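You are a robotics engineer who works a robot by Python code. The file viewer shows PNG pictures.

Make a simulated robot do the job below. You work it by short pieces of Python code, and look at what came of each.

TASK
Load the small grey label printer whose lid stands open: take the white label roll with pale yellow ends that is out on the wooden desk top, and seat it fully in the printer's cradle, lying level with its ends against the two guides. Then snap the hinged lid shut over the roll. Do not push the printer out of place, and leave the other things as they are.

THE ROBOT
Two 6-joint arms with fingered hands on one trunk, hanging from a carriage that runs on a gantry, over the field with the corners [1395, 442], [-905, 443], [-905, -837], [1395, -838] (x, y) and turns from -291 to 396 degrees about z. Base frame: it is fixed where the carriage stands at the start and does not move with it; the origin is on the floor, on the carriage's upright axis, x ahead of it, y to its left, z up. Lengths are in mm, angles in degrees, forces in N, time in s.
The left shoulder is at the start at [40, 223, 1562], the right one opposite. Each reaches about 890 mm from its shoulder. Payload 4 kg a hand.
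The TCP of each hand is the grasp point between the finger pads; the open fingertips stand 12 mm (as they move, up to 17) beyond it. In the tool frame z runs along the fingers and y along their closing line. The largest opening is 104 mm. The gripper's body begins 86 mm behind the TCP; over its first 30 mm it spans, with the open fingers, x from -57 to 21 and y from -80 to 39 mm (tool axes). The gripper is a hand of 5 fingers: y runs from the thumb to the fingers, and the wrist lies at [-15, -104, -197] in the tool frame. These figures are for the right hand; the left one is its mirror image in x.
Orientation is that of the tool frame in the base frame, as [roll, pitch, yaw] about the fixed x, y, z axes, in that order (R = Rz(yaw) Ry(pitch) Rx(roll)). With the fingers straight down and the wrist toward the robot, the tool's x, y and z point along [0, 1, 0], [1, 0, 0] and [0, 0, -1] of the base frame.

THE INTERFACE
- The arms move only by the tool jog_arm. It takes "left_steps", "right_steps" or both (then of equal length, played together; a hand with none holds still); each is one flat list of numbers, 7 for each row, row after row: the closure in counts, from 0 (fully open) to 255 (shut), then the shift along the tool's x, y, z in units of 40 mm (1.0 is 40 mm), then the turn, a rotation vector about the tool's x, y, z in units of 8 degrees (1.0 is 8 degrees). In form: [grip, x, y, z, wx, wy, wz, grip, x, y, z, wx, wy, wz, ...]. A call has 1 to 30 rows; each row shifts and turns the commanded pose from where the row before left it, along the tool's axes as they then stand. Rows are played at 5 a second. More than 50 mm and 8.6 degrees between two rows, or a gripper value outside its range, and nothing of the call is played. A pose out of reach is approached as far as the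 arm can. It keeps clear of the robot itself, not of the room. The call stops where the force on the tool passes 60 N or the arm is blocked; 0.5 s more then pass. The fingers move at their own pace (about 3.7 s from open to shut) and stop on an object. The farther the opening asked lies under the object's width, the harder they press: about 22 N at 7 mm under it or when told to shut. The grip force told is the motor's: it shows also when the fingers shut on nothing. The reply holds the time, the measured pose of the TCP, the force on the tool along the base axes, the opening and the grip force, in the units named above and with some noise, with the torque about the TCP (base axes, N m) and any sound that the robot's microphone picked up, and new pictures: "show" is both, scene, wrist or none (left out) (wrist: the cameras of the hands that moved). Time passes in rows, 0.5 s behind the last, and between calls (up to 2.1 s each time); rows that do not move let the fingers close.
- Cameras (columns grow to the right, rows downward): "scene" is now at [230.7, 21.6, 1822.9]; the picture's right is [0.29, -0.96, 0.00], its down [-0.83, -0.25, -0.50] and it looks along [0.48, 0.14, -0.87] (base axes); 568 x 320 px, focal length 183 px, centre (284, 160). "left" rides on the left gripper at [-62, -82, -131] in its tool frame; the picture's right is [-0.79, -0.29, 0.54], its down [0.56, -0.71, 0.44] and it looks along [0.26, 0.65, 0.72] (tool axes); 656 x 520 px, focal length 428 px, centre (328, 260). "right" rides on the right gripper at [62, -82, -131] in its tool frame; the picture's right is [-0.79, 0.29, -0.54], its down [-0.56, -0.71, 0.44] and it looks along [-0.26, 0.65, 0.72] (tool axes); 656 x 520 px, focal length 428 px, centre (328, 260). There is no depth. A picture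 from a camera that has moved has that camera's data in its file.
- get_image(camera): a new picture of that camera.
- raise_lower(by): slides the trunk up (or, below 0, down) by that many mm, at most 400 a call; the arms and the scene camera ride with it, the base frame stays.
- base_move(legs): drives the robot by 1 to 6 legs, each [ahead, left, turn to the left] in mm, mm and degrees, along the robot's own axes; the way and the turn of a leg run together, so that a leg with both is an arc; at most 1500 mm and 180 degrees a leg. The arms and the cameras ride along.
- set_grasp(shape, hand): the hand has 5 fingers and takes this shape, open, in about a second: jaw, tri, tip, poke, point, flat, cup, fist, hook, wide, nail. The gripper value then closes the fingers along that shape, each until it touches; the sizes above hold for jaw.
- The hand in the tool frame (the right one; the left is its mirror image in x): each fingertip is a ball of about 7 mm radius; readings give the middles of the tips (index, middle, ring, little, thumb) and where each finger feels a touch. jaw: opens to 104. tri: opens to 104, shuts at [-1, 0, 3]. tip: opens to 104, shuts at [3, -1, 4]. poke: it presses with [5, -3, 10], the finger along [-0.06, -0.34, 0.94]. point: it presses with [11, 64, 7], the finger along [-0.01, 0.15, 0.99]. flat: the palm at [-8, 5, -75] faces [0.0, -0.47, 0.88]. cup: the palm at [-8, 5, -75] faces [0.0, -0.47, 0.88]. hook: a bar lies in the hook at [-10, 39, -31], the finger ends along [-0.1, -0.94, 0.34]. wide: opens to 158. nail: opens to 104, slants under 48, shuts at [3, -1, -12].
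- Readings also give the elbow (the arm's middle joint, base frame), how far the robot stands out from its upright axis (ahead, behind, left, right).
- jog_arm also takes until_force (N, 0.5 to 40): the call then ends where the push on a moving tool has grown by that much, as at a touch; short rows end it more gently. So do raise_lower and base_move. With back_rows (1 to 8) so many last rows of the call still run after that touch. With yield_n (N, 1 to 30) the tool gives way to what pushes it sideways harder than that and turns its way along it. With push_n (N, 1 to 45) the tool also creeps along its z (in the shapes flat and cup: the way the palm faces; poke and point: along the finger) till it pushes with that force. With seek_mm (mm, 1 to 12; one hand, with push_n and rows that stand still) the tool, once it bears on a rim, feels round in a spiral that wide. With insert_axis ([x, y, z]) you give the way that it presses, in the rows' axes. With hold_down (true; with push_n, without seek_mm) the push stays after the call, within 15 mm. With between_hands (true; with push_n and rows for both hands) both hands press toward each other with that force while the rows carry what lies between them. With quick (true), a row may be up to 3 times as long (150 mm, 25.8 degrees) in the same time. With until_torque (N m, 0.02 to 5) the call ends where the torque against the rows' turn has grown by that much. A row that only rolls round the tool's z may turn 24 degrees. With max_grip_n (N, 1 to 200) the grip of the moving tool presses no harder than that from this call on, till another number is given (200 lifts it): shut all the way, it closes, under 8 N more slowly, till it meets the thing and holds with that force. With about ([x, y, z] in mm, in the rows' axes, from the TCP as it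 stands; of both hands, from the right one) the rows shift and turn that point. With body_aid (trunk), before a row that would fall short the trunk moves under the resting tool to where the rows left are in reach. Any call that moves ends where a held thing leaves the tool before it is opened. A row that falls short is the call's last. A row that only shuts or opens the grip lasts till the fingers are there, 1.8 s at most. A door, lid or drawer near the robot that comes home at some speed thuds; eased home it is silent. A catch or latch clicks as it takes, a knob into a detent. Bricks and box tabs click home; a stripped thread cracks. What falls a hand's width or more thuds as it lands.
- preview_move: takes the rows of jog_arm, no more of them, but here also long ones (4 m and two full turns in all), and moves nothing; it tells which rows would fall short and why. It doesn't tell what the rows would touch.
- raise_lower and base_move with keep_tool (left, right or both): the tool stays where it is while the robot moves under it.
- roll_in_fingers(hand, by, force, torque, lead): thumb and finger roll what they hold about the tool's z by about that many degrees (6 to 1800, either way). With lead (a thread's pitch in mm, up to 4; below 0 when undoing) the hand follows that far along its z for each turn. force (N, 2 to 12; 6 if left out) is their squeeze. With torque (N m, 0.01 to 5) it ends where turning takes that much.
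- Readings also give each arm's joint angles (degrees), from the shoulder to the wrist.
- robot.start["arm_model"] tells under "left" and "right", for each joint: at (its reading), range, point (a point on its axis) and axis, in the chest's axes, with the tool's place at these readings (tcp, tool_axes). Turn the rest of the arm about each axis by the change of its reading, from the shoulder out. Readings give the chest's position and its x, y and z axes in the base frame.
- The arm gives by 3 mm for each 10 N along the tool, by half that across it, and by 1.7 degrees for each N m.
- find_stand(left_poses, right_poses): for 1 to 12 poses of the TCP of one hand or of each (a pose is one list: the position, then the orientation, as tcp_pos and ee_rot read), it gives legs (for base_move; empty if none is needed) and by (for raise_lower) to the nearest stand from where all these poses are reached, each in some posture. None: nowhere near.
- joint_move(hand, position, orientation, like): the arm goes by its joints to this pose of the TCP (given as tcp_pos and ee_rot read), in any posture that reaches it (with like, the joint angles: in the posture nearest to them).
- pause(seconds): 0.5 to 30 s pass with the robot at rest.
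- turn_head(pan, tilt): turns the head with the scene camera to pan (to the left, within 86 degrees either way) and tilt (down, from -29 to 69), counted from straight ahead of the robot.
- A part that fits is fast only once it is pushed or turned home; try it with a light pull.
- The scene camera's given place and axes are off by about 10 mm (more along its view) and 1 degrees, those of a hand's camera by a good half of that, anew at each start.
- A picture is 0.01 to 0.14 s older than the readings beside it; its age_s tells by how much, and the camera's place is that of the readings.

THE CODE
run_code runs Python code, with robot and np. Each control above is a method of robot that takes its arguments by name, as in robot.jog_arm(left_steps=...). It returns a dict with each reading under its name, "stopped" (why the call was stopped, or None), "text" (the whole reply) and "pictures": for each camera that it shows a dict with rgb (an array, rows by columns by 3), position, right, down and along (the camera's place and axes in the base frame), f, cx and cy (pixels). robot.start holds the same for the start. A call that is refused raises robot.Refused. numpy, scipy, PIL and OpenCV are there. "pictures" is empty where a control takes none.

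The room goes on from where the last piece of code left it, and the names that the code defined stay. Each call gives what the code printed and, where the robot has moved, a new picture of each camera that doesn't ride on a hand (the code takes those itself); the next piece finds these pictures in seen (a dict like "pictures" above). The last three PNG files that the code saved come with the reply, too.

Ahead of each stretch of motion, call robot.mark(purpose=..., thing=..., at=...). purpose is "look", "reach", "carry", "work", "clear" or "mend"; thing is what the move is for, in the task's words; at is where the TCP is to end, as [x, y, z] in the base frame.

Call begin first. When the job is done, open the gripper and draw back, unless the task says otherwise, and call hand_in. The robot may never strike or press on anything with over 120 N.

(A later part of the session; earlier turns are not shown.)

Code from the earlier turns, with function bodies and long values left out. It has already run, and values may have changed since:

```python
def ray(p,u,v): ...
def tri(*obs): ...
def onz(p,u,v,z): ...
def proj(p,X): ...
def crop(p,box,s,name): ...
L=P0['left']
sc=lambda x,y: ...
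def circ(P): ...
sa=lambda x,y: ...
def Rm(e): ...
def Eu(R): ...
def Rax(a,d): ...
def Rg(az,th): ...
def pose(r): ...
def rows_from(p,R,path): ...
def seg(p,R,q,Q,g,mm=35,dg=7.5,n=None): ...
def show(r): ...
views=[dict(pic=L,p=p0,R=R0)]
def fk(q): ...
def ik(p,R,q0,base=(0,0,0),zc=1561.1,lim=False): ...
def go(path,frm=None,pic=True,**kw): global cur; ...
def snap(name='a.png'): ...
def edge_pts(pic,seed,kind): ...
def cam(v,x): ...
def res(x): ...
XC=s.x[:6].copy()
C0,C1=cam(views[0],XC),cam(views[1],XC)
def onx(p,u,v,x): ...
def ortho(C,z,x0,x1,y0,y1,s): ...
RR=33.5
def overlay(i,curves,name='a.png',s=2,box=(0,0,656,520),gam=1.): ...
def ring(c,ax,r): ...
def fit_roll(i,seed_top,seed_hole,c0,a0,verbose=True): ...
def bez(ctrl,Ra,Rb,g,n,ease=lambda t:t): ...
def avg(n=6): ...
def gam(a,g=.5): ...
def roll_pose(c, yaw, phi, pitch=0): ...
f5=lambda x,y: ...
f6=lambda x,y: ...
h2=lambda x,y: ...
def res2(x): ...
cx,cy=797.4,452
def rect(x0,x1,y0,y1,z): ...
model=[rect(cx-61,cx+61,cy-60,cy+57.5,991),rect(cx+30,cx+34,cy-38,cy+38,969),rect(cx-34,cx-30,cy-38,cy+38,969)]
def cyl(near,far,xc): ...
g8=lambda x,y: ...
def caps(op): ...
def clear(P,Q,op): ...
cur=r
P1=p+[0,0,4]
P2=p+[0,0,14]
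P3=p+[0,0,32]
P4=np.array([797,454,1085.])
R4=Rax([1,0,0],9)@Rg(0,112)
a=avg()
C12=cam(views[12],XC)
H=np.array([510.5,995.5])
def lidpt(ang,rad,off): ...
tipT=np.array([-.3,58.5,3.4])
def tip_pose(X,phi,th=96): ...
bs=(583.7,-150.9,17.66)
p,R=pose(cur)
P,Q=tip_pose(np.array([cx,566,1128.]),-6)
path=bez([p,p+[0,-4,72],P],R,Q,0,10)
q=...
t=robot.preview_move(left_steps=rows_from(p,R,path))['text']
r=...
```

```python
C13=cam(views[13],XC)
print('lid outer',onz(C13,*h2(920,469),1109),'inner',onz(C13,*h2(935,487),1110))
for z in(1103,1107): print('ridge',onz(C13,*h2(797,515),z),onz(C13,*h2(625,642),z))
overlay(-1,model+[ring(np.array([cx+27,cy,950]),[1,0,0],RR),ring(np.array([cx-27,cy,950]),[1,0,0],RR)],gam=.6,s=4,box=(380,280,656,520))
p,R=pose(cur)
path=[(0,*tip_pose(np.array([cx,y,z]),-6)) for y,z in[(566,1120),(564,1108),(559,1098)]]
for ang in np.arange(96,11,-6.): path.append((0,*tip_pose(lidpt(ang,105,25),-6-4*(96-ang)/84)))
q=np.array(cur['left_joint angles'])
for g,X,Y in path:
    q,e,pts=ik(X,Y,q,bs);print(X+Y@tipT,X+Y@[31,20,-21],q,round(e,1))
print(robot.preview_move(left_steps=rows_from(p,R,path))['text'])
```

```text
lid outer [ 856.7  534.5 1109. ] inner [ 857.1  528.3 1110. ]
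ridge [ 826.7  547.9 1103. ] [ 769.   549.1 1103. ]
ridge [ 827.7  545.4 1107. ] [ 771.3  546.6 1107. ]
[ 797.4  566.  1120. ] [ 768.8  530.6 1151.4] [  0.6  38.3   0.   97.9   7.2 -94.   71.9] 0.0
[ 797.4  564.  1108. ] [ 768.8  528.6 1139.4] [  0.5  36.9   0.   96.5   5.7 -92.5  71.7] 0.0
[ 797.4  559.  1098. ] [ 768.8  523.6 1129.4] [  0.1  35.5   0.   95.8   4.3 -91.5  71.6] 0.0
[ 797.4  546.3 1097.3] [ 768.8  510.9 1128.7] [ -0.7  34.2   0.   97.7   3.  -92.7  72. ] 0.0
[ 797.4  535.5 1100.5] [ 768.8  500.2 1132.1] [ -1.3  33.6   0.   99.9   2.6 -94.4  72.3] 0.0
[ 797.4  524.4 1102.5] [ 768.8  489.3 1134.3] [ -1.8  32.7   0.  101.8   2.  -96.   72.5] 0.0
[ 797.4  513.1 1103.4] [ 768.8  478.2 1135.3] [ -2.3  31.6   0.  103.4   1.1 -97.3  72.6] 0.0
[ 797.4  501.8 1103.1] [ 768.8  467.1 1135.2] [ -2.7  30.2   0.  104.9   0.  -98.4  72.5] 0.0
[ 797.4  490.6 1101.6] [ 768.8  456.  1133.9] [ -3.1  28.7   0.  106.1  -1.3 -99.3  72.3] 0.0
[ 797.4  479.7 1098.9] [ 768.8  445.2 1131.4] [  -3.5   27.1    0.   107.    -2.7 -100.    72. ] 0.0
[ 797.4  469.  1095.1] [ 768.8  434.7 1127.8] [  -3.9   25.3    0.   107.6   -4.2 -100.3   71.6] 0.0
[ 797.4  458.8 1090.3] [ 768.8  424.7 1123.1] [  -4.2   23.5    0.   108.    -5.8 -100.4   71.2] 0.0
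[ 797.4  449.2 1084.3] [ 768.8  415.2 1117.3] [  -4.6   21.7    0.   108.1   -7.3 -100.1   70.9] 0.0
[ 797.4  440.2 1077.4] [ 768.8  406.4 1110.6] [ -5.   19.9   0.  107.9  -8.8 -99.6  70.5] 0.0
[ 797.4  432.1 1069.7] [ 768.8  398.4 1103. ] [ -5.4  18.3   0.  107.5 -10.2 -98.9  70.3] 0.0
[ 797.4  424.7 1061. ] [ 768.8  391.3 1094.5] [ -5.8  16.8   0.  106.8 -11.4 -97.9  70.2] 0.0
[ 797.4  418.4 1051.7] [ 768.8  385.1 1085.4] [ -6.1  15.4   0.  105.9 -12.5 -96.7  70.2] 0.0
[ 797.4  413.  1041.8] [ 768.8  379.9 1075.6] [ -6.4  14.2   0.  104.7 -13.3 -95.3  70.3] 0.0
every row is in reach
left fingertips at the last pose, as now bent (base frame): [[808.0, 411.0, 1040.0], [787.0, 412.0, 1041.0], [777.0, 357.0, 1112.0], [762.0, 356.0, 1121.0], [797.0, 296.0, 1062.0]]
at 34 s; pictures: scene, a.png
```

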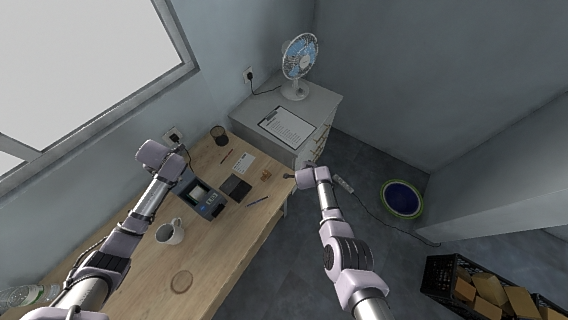

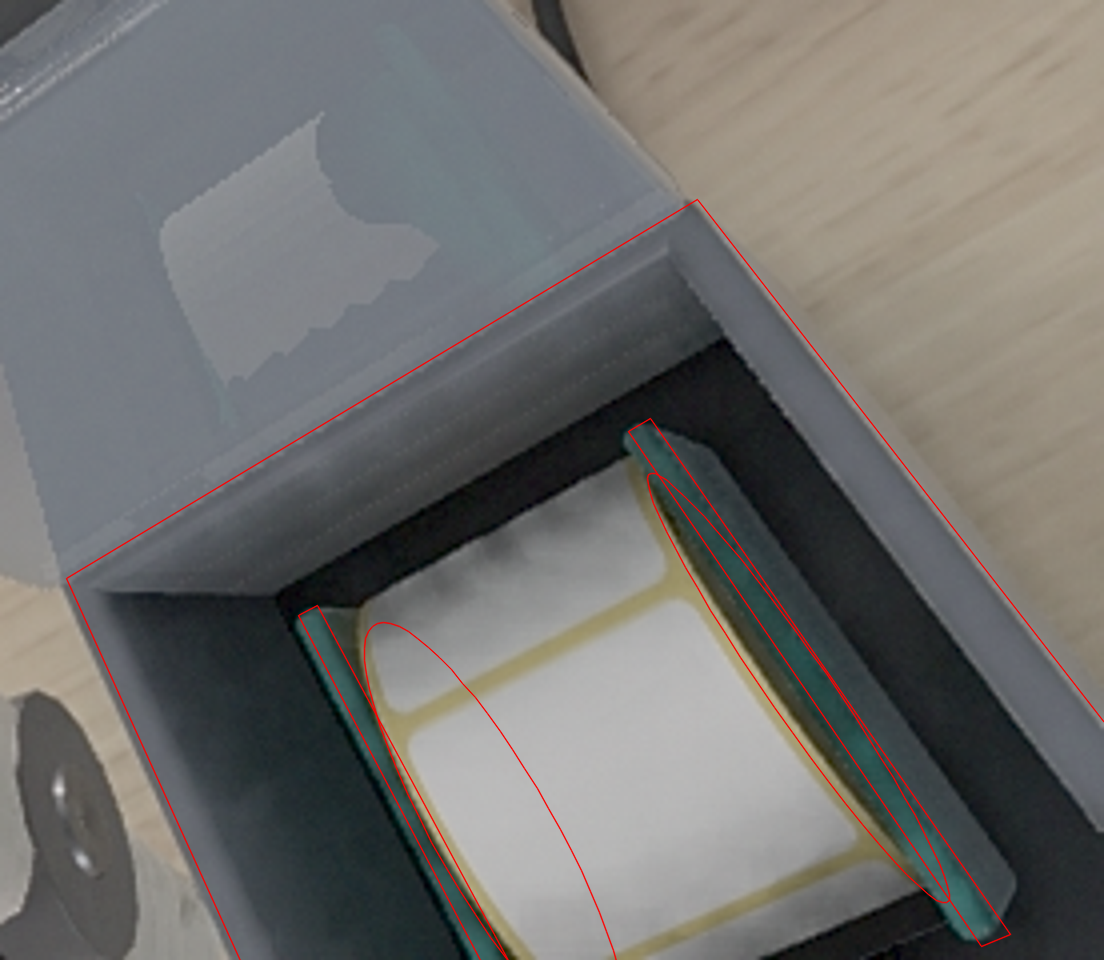

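```python
path=[(0,*tip_pose(np.array([cx,y,z]),-6)) for y,z in[(566,1120),(564,1107),(557,1098)]]
for ang in np.arange(96,11,-6.): path.append((0,*tip_pose(lidpt(ang,106,25),-6-4*(96-ang)/84)))
robot.mark(purpose='work',thing="printer's hinged lid",at=[float(x) for x in path[-1][1]])
r=go(path);print(r['stopped'])
crop(gam(views[-1]['pic']['rgb'],.7),(0,0,656,520),2,'a.png')
```

```text
clock: 38.4
left_tcp_pos: [799.0, 353.4, 1055.3]
left_ee_rot: [-170.3, -6.0, 179.0]
left_contact_force: [0.2, -0.4, 0.0]
left_moment: [0.01, 0.01, 0.01]
left_finger_gap: 97.8
left_finger_force: 0.0
left_shape: tri
left_fingertips: [[-11.1, 57.8, 2.8], [9.6, 59.0, 4.1], [25.8, -7.4, -55.2], [42.2, -10.1, -62.0], [0.3, -59.4, 2.2]]
left_joint angles: [-6.5, 13.5, 0.0, 104.5, -14.4, -94.9, 70.1]
left_elbow: [523.1, 147.2, 1228.4]
left joints allow a turn about the tool's z of: [180.0, -40.0]
trunk travel left (down, up): [-735.0, 65.0]
robot x, y, heading: [581.3, -149.6, 17.7]
stands out: [697.0, 94.0, 498.0, 293.0]
chest position: [583.7, -150.8, 1561.3]
chest axes: [[0.9529, 0.3034, 0.0001], [-0.3034, 0.9529, 0.0001], [0.0, -0.0001, 1.0]]
head pan, tilt: [16.9, 60.2]
heard: click
view 14
None
at 39 s; pictures: scene, a.png
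```

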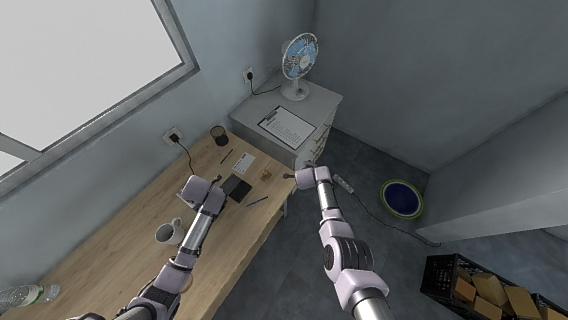

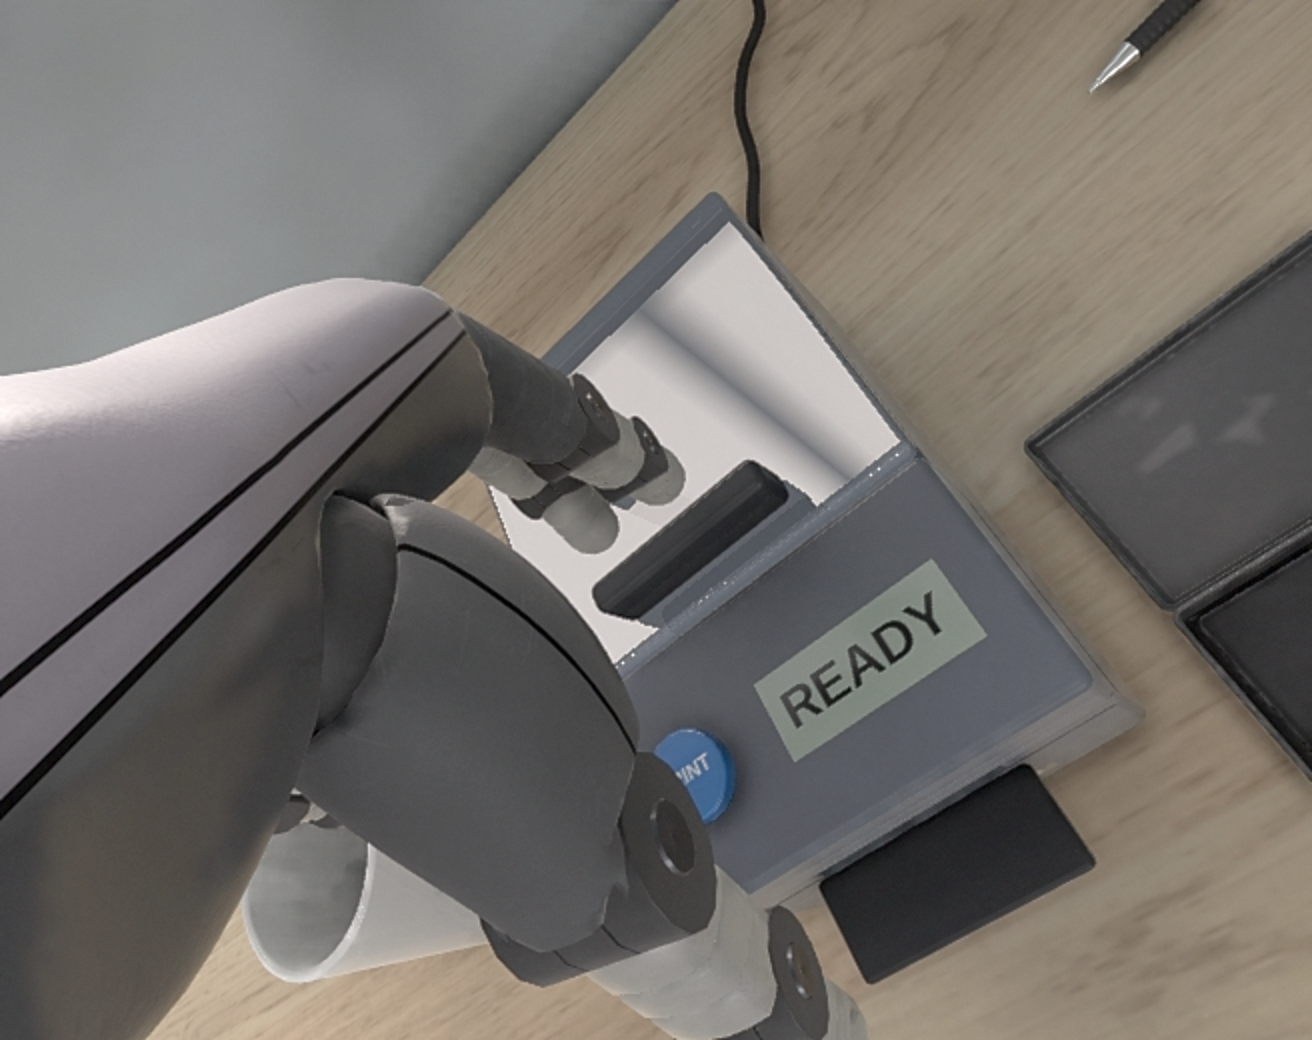

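```python
a=avg();C14=cam(views[14],XC)
crop(gam(a,.7),(330,80,530,300),5,'b.png')
overlay(-1,[rect(cx-61,cx+61,cy-59,cy+58.5,999.5),rect(cx-61,cx+61,cy-125,cy-60,1001.7)],gam=.7)
print('ridge',onz(C14,*h2(757,466),1012.5),onz(C14,*h2(598,602),1012.5))
p,R=pose(cur);print(p+R@tipT)
```

```text
ridge [ 823.3  411.2 1012.5] [ 763.5  409.8 1012.5]
[ 798.9  410.5 1042.1]
at 44 s; pictures: b.png, a.png
```

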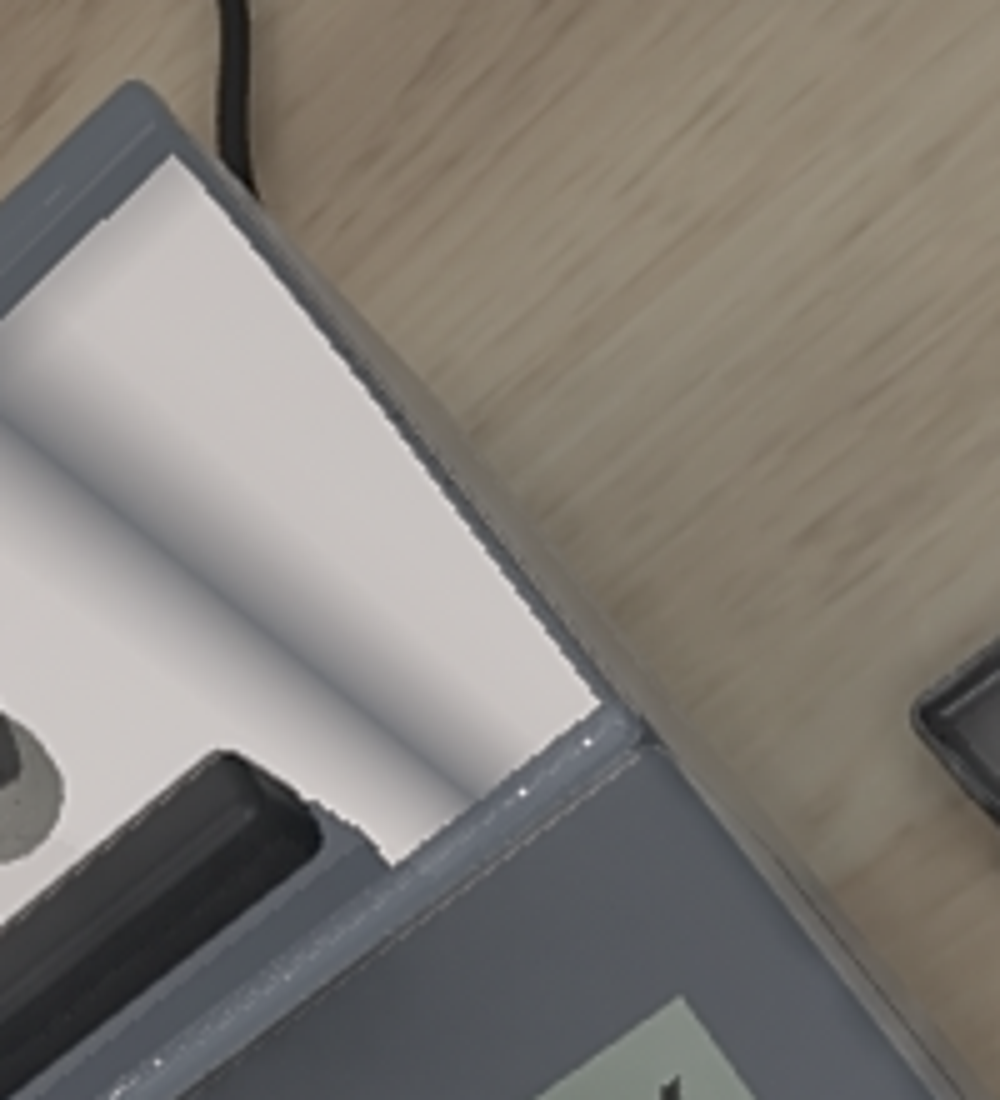

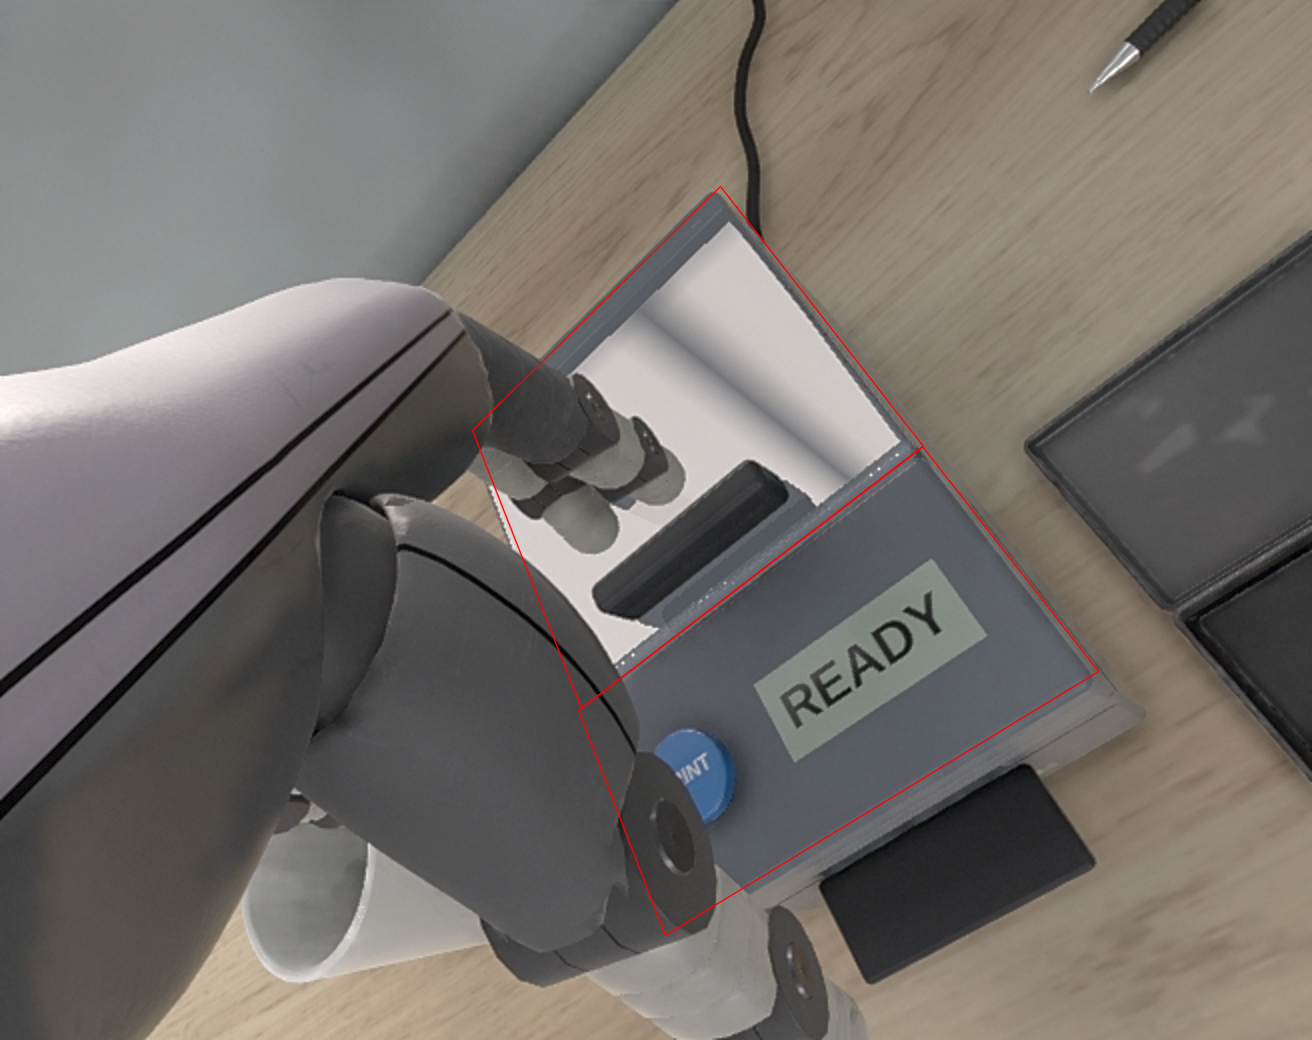

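```python
p,R=pose(cur)
P1=np.array([cx+.5,405.5,1030])-R@tipT;P2=P1+[0,0,-15]
robot.mark(purpose='work',thing="printer's hinged lid",at=[float(x) for x in P1+[0,0,-7]])
r=go(seg(p,R,P1,R,0,n=3)+seg(P1,R,P2,R,0,n=7),until_force=8);print(r['stopped'])
p,R=pose(cur);print(p+R@tipT)
```

```text
clock: 46.4
left_tcp_pos: [796.3, 348.8, 1039.3]
left_ee_rot: [-170.8, -5.9, 179.1]
left_contact_force: [-0.9, -0.9, 2.5]
left_moment: [0.17, 0.05, 0.0]
left_finger_gap: 97.7
left_finger_force: 0.1
left_shape: tri
left_fingertips: [[-11.1, 57.8, 2.8], [9.6, 59.0, 4.1], [25.8, -7.4, -55.2], [42.2, -10.1, -62.0], [0.3, -59.4, 2.2]]
left_touch: [-, [6.1, 62.1, 10.8], -, -, -]
left_joint angles: [-7.2, 12.1, 0.0, 102.4, -16.3, -92.0, 70.9]
left_elbow: [523.0, 136.9, 1225.2]
left joints allow a turn about the tool's z of: [180.0, -40.0]
trunk travel left (down, up): [-735.0, 65.0]
robot x, y, heading: [581.3, -149.6, 17.7]
stands out: [697.0, 94.0, 495.0, 293.0]
chest position: [583.7, -150.8, 1561.2]
chest axes: [[0.9529, 0.3033, 0.0001], [-0.3033, 0.9529, 0.0], [0.0, -0.0001, 1.0]]
head pan, tilt: [16.9, 60.2]
stopped in row 8 (left hand): the force on the tool changed by as much as was asked; the commanded pose now lies on the row's line, as far along as the tool got
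view 15
stopped in row 8 (left hand): the force on the tool changed by as much as was asked; the commanded pose now lies on the row's line, as far along as the tool got
[ 796.2  406.  1026.6]
at 47 s; pictures: scene, a.png
```

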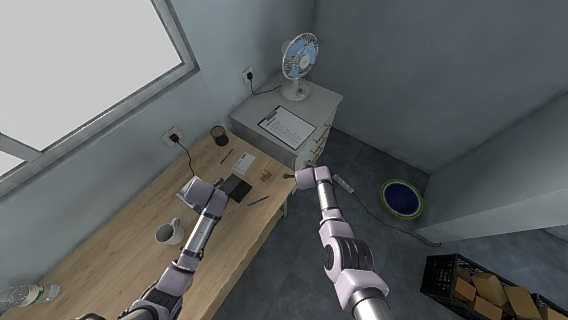

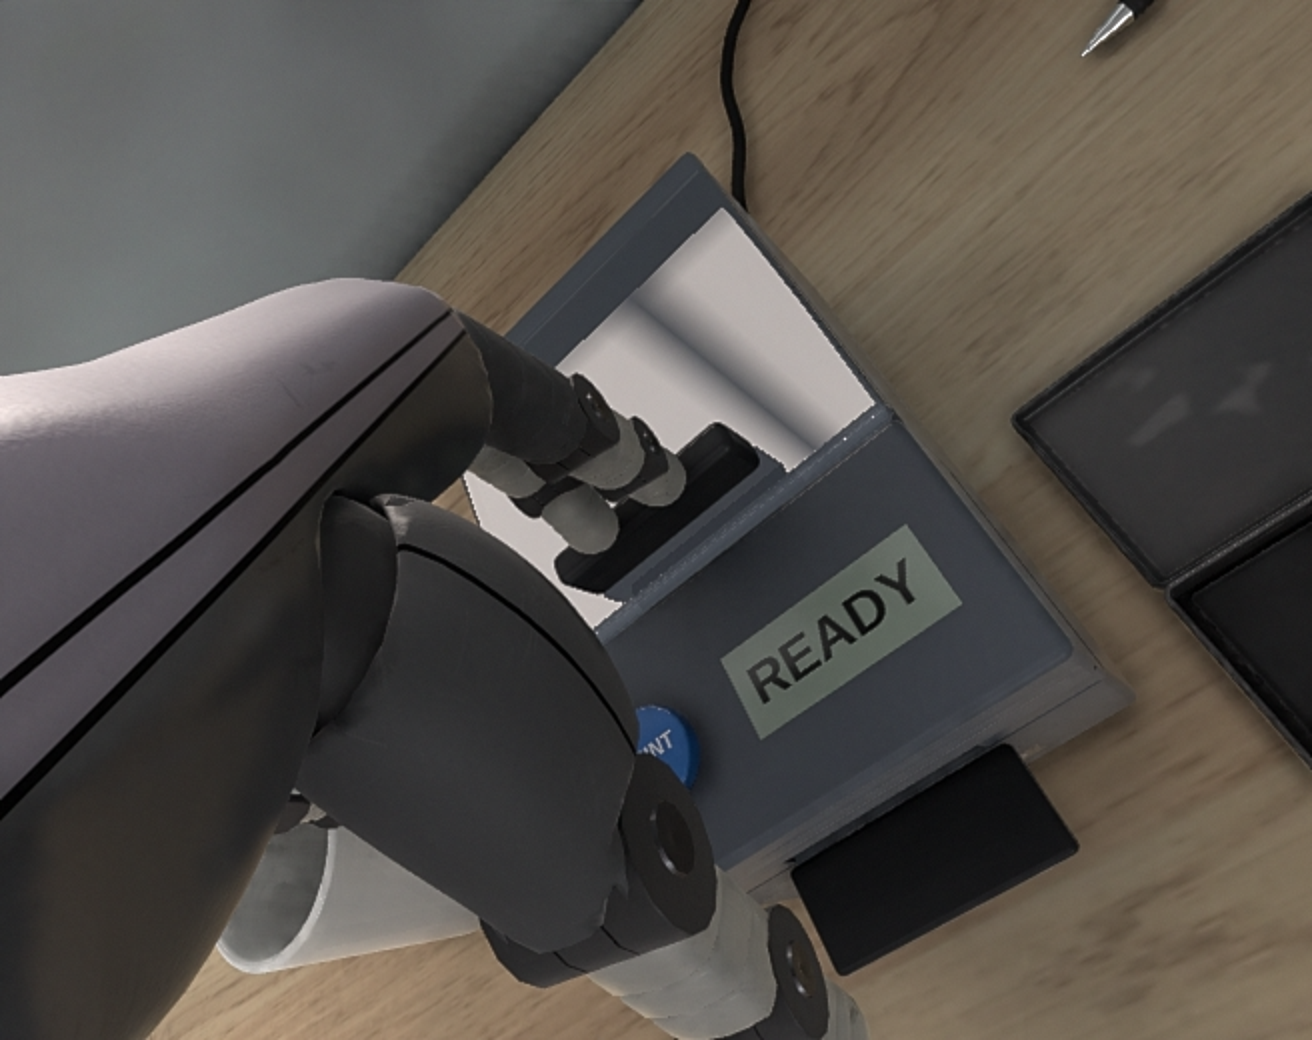

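```python
p,R=pose(cur)
P=np.array([750,270,1115.]);Q=Rax([1,0,0],8)@Rg(0,80)
path=bez([p,p+[0,-5,65],P],R,Q,0,8)
t=robot.preview_move(left_steps=rows_from(p,R,path))['text'];print(t)
if t.startswith('every row'):
    robot.mark(purpose='clear',thing='label printer',at=[float(x) for x in P])
    r=go(path)
    overlay(-1,[rect(cx-61,cx+61,cy-59,cy+58.5,999.5),rect(cx-61,cx+61,cy-125,cy-60,1001.7)],gam=.8)
    crop(robot.get_image(camera='scene')['pictures']['scene'],(120,110,330,310),5,'b.png')
```

```text
every row is in reach
left fingertips at the last pose, as now bent (base frame): [[761.0, 328.0, 1122.0], [741.0, 330.0, 1116.0], [715.0, 257.0, 1163.0], [698.0, 254.0, 1167.0], [750.0, 212.0, 1106.0]]
clock: 51.7
left_tcp_pos: [749.1, 269.9, 1115.9]
left_ee_rot: [172.5, 10.0, 178.5]
left_contact_force: [0.1, 0.8, 0.1]
left_moment: [-0.02, 0.0, 0.01]
left_finger_gap: 97.7
left_finger_force: 0.0
left_shape: tri
left_fingertips: [[-11.1, 57.8, 2.8], [9.6, 59.0, 4.1], [25.8, -7.4, -55.2], [42.2, -10.1, -62.0], [0.3, -60.5, 2.4]]
left_joint angles: [-29.8, -8.2, 0.0, 126.2, -45.6, -71.2, 74.6]
left_elbow: [433.7, -17.2, 1252.5]
left joints allow a turn about the tool's z of: [110.0, -60.0]
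trunk travel left (down, up): [-735.0, 65.0]
robot x, y, heading: [581.3, -149.5, 17.7]
stands out: [698.0, 165.0, 427.0, 293.0]
chest position: [583.7, -150.8, 1561.3]
chest axes: [[0.9529, 0.3034, 0.0001], [-0.3034, 0.9529, 0.0], [-0.0001, -0.0001, 1.0]]
head pan, tilt: [16.9, 60.2]
view 16
at 54 s; pictures: scene, a.png, b.png
```

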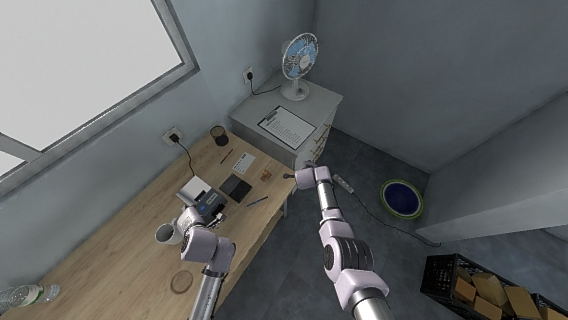

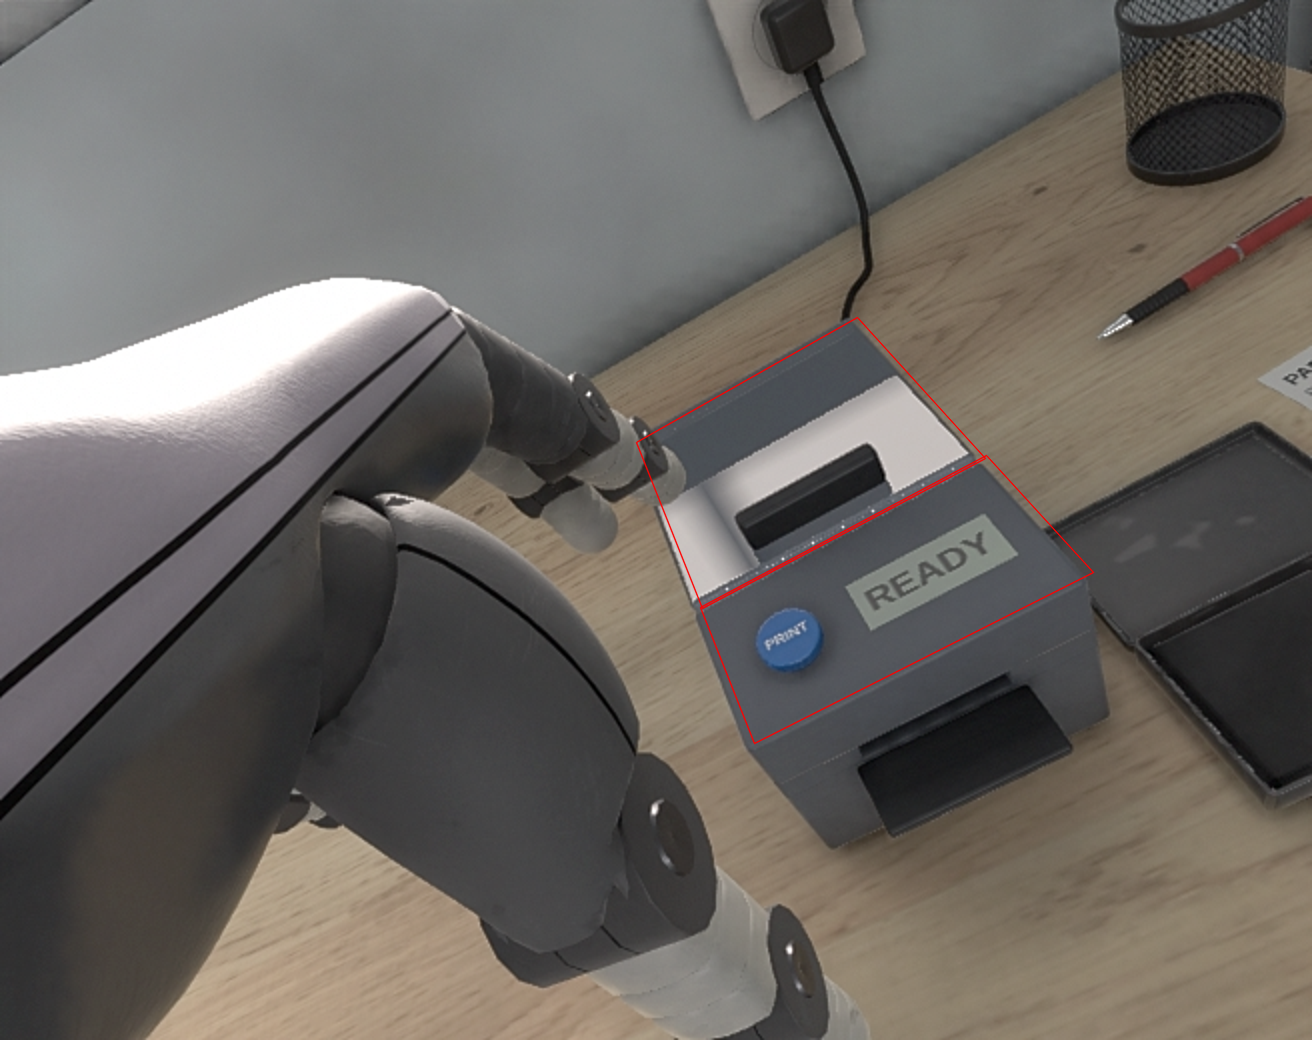

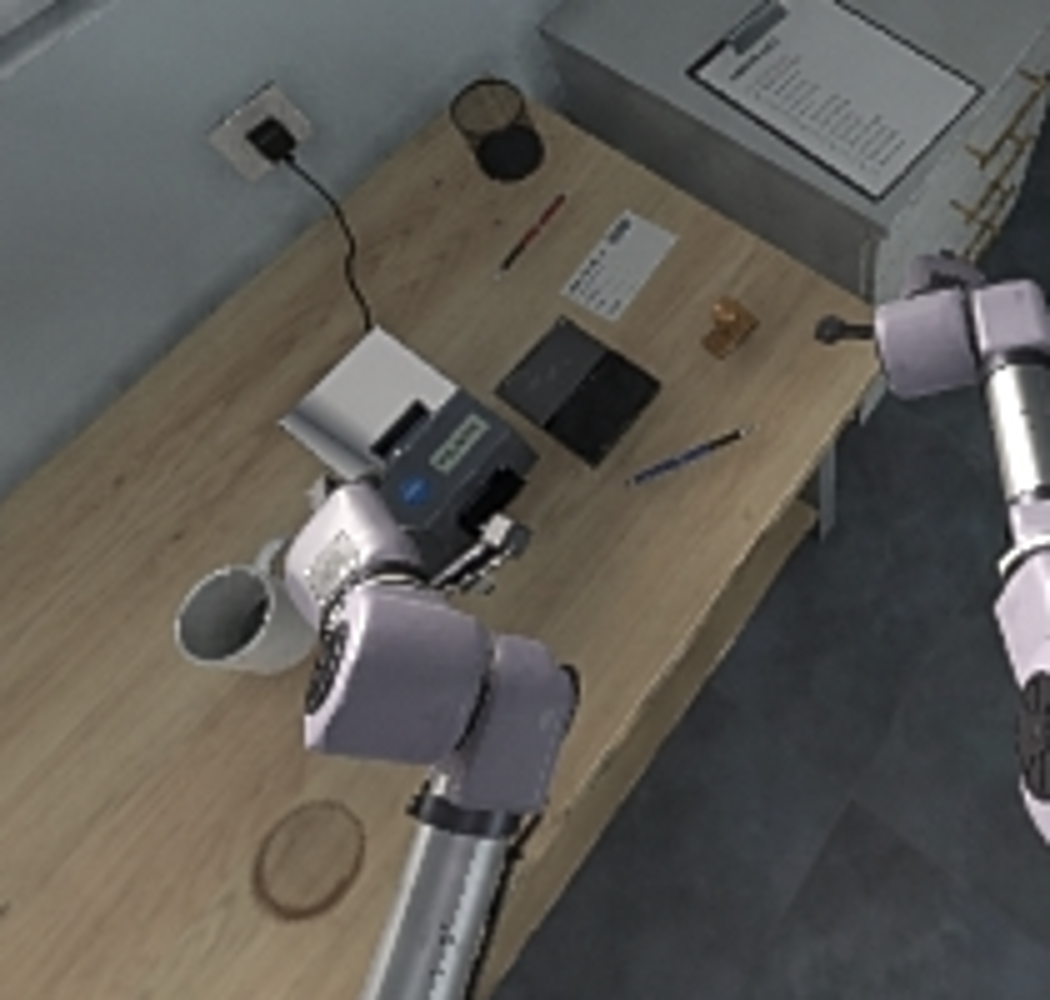

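Request:
hand_in()

```text
Handed in.
```

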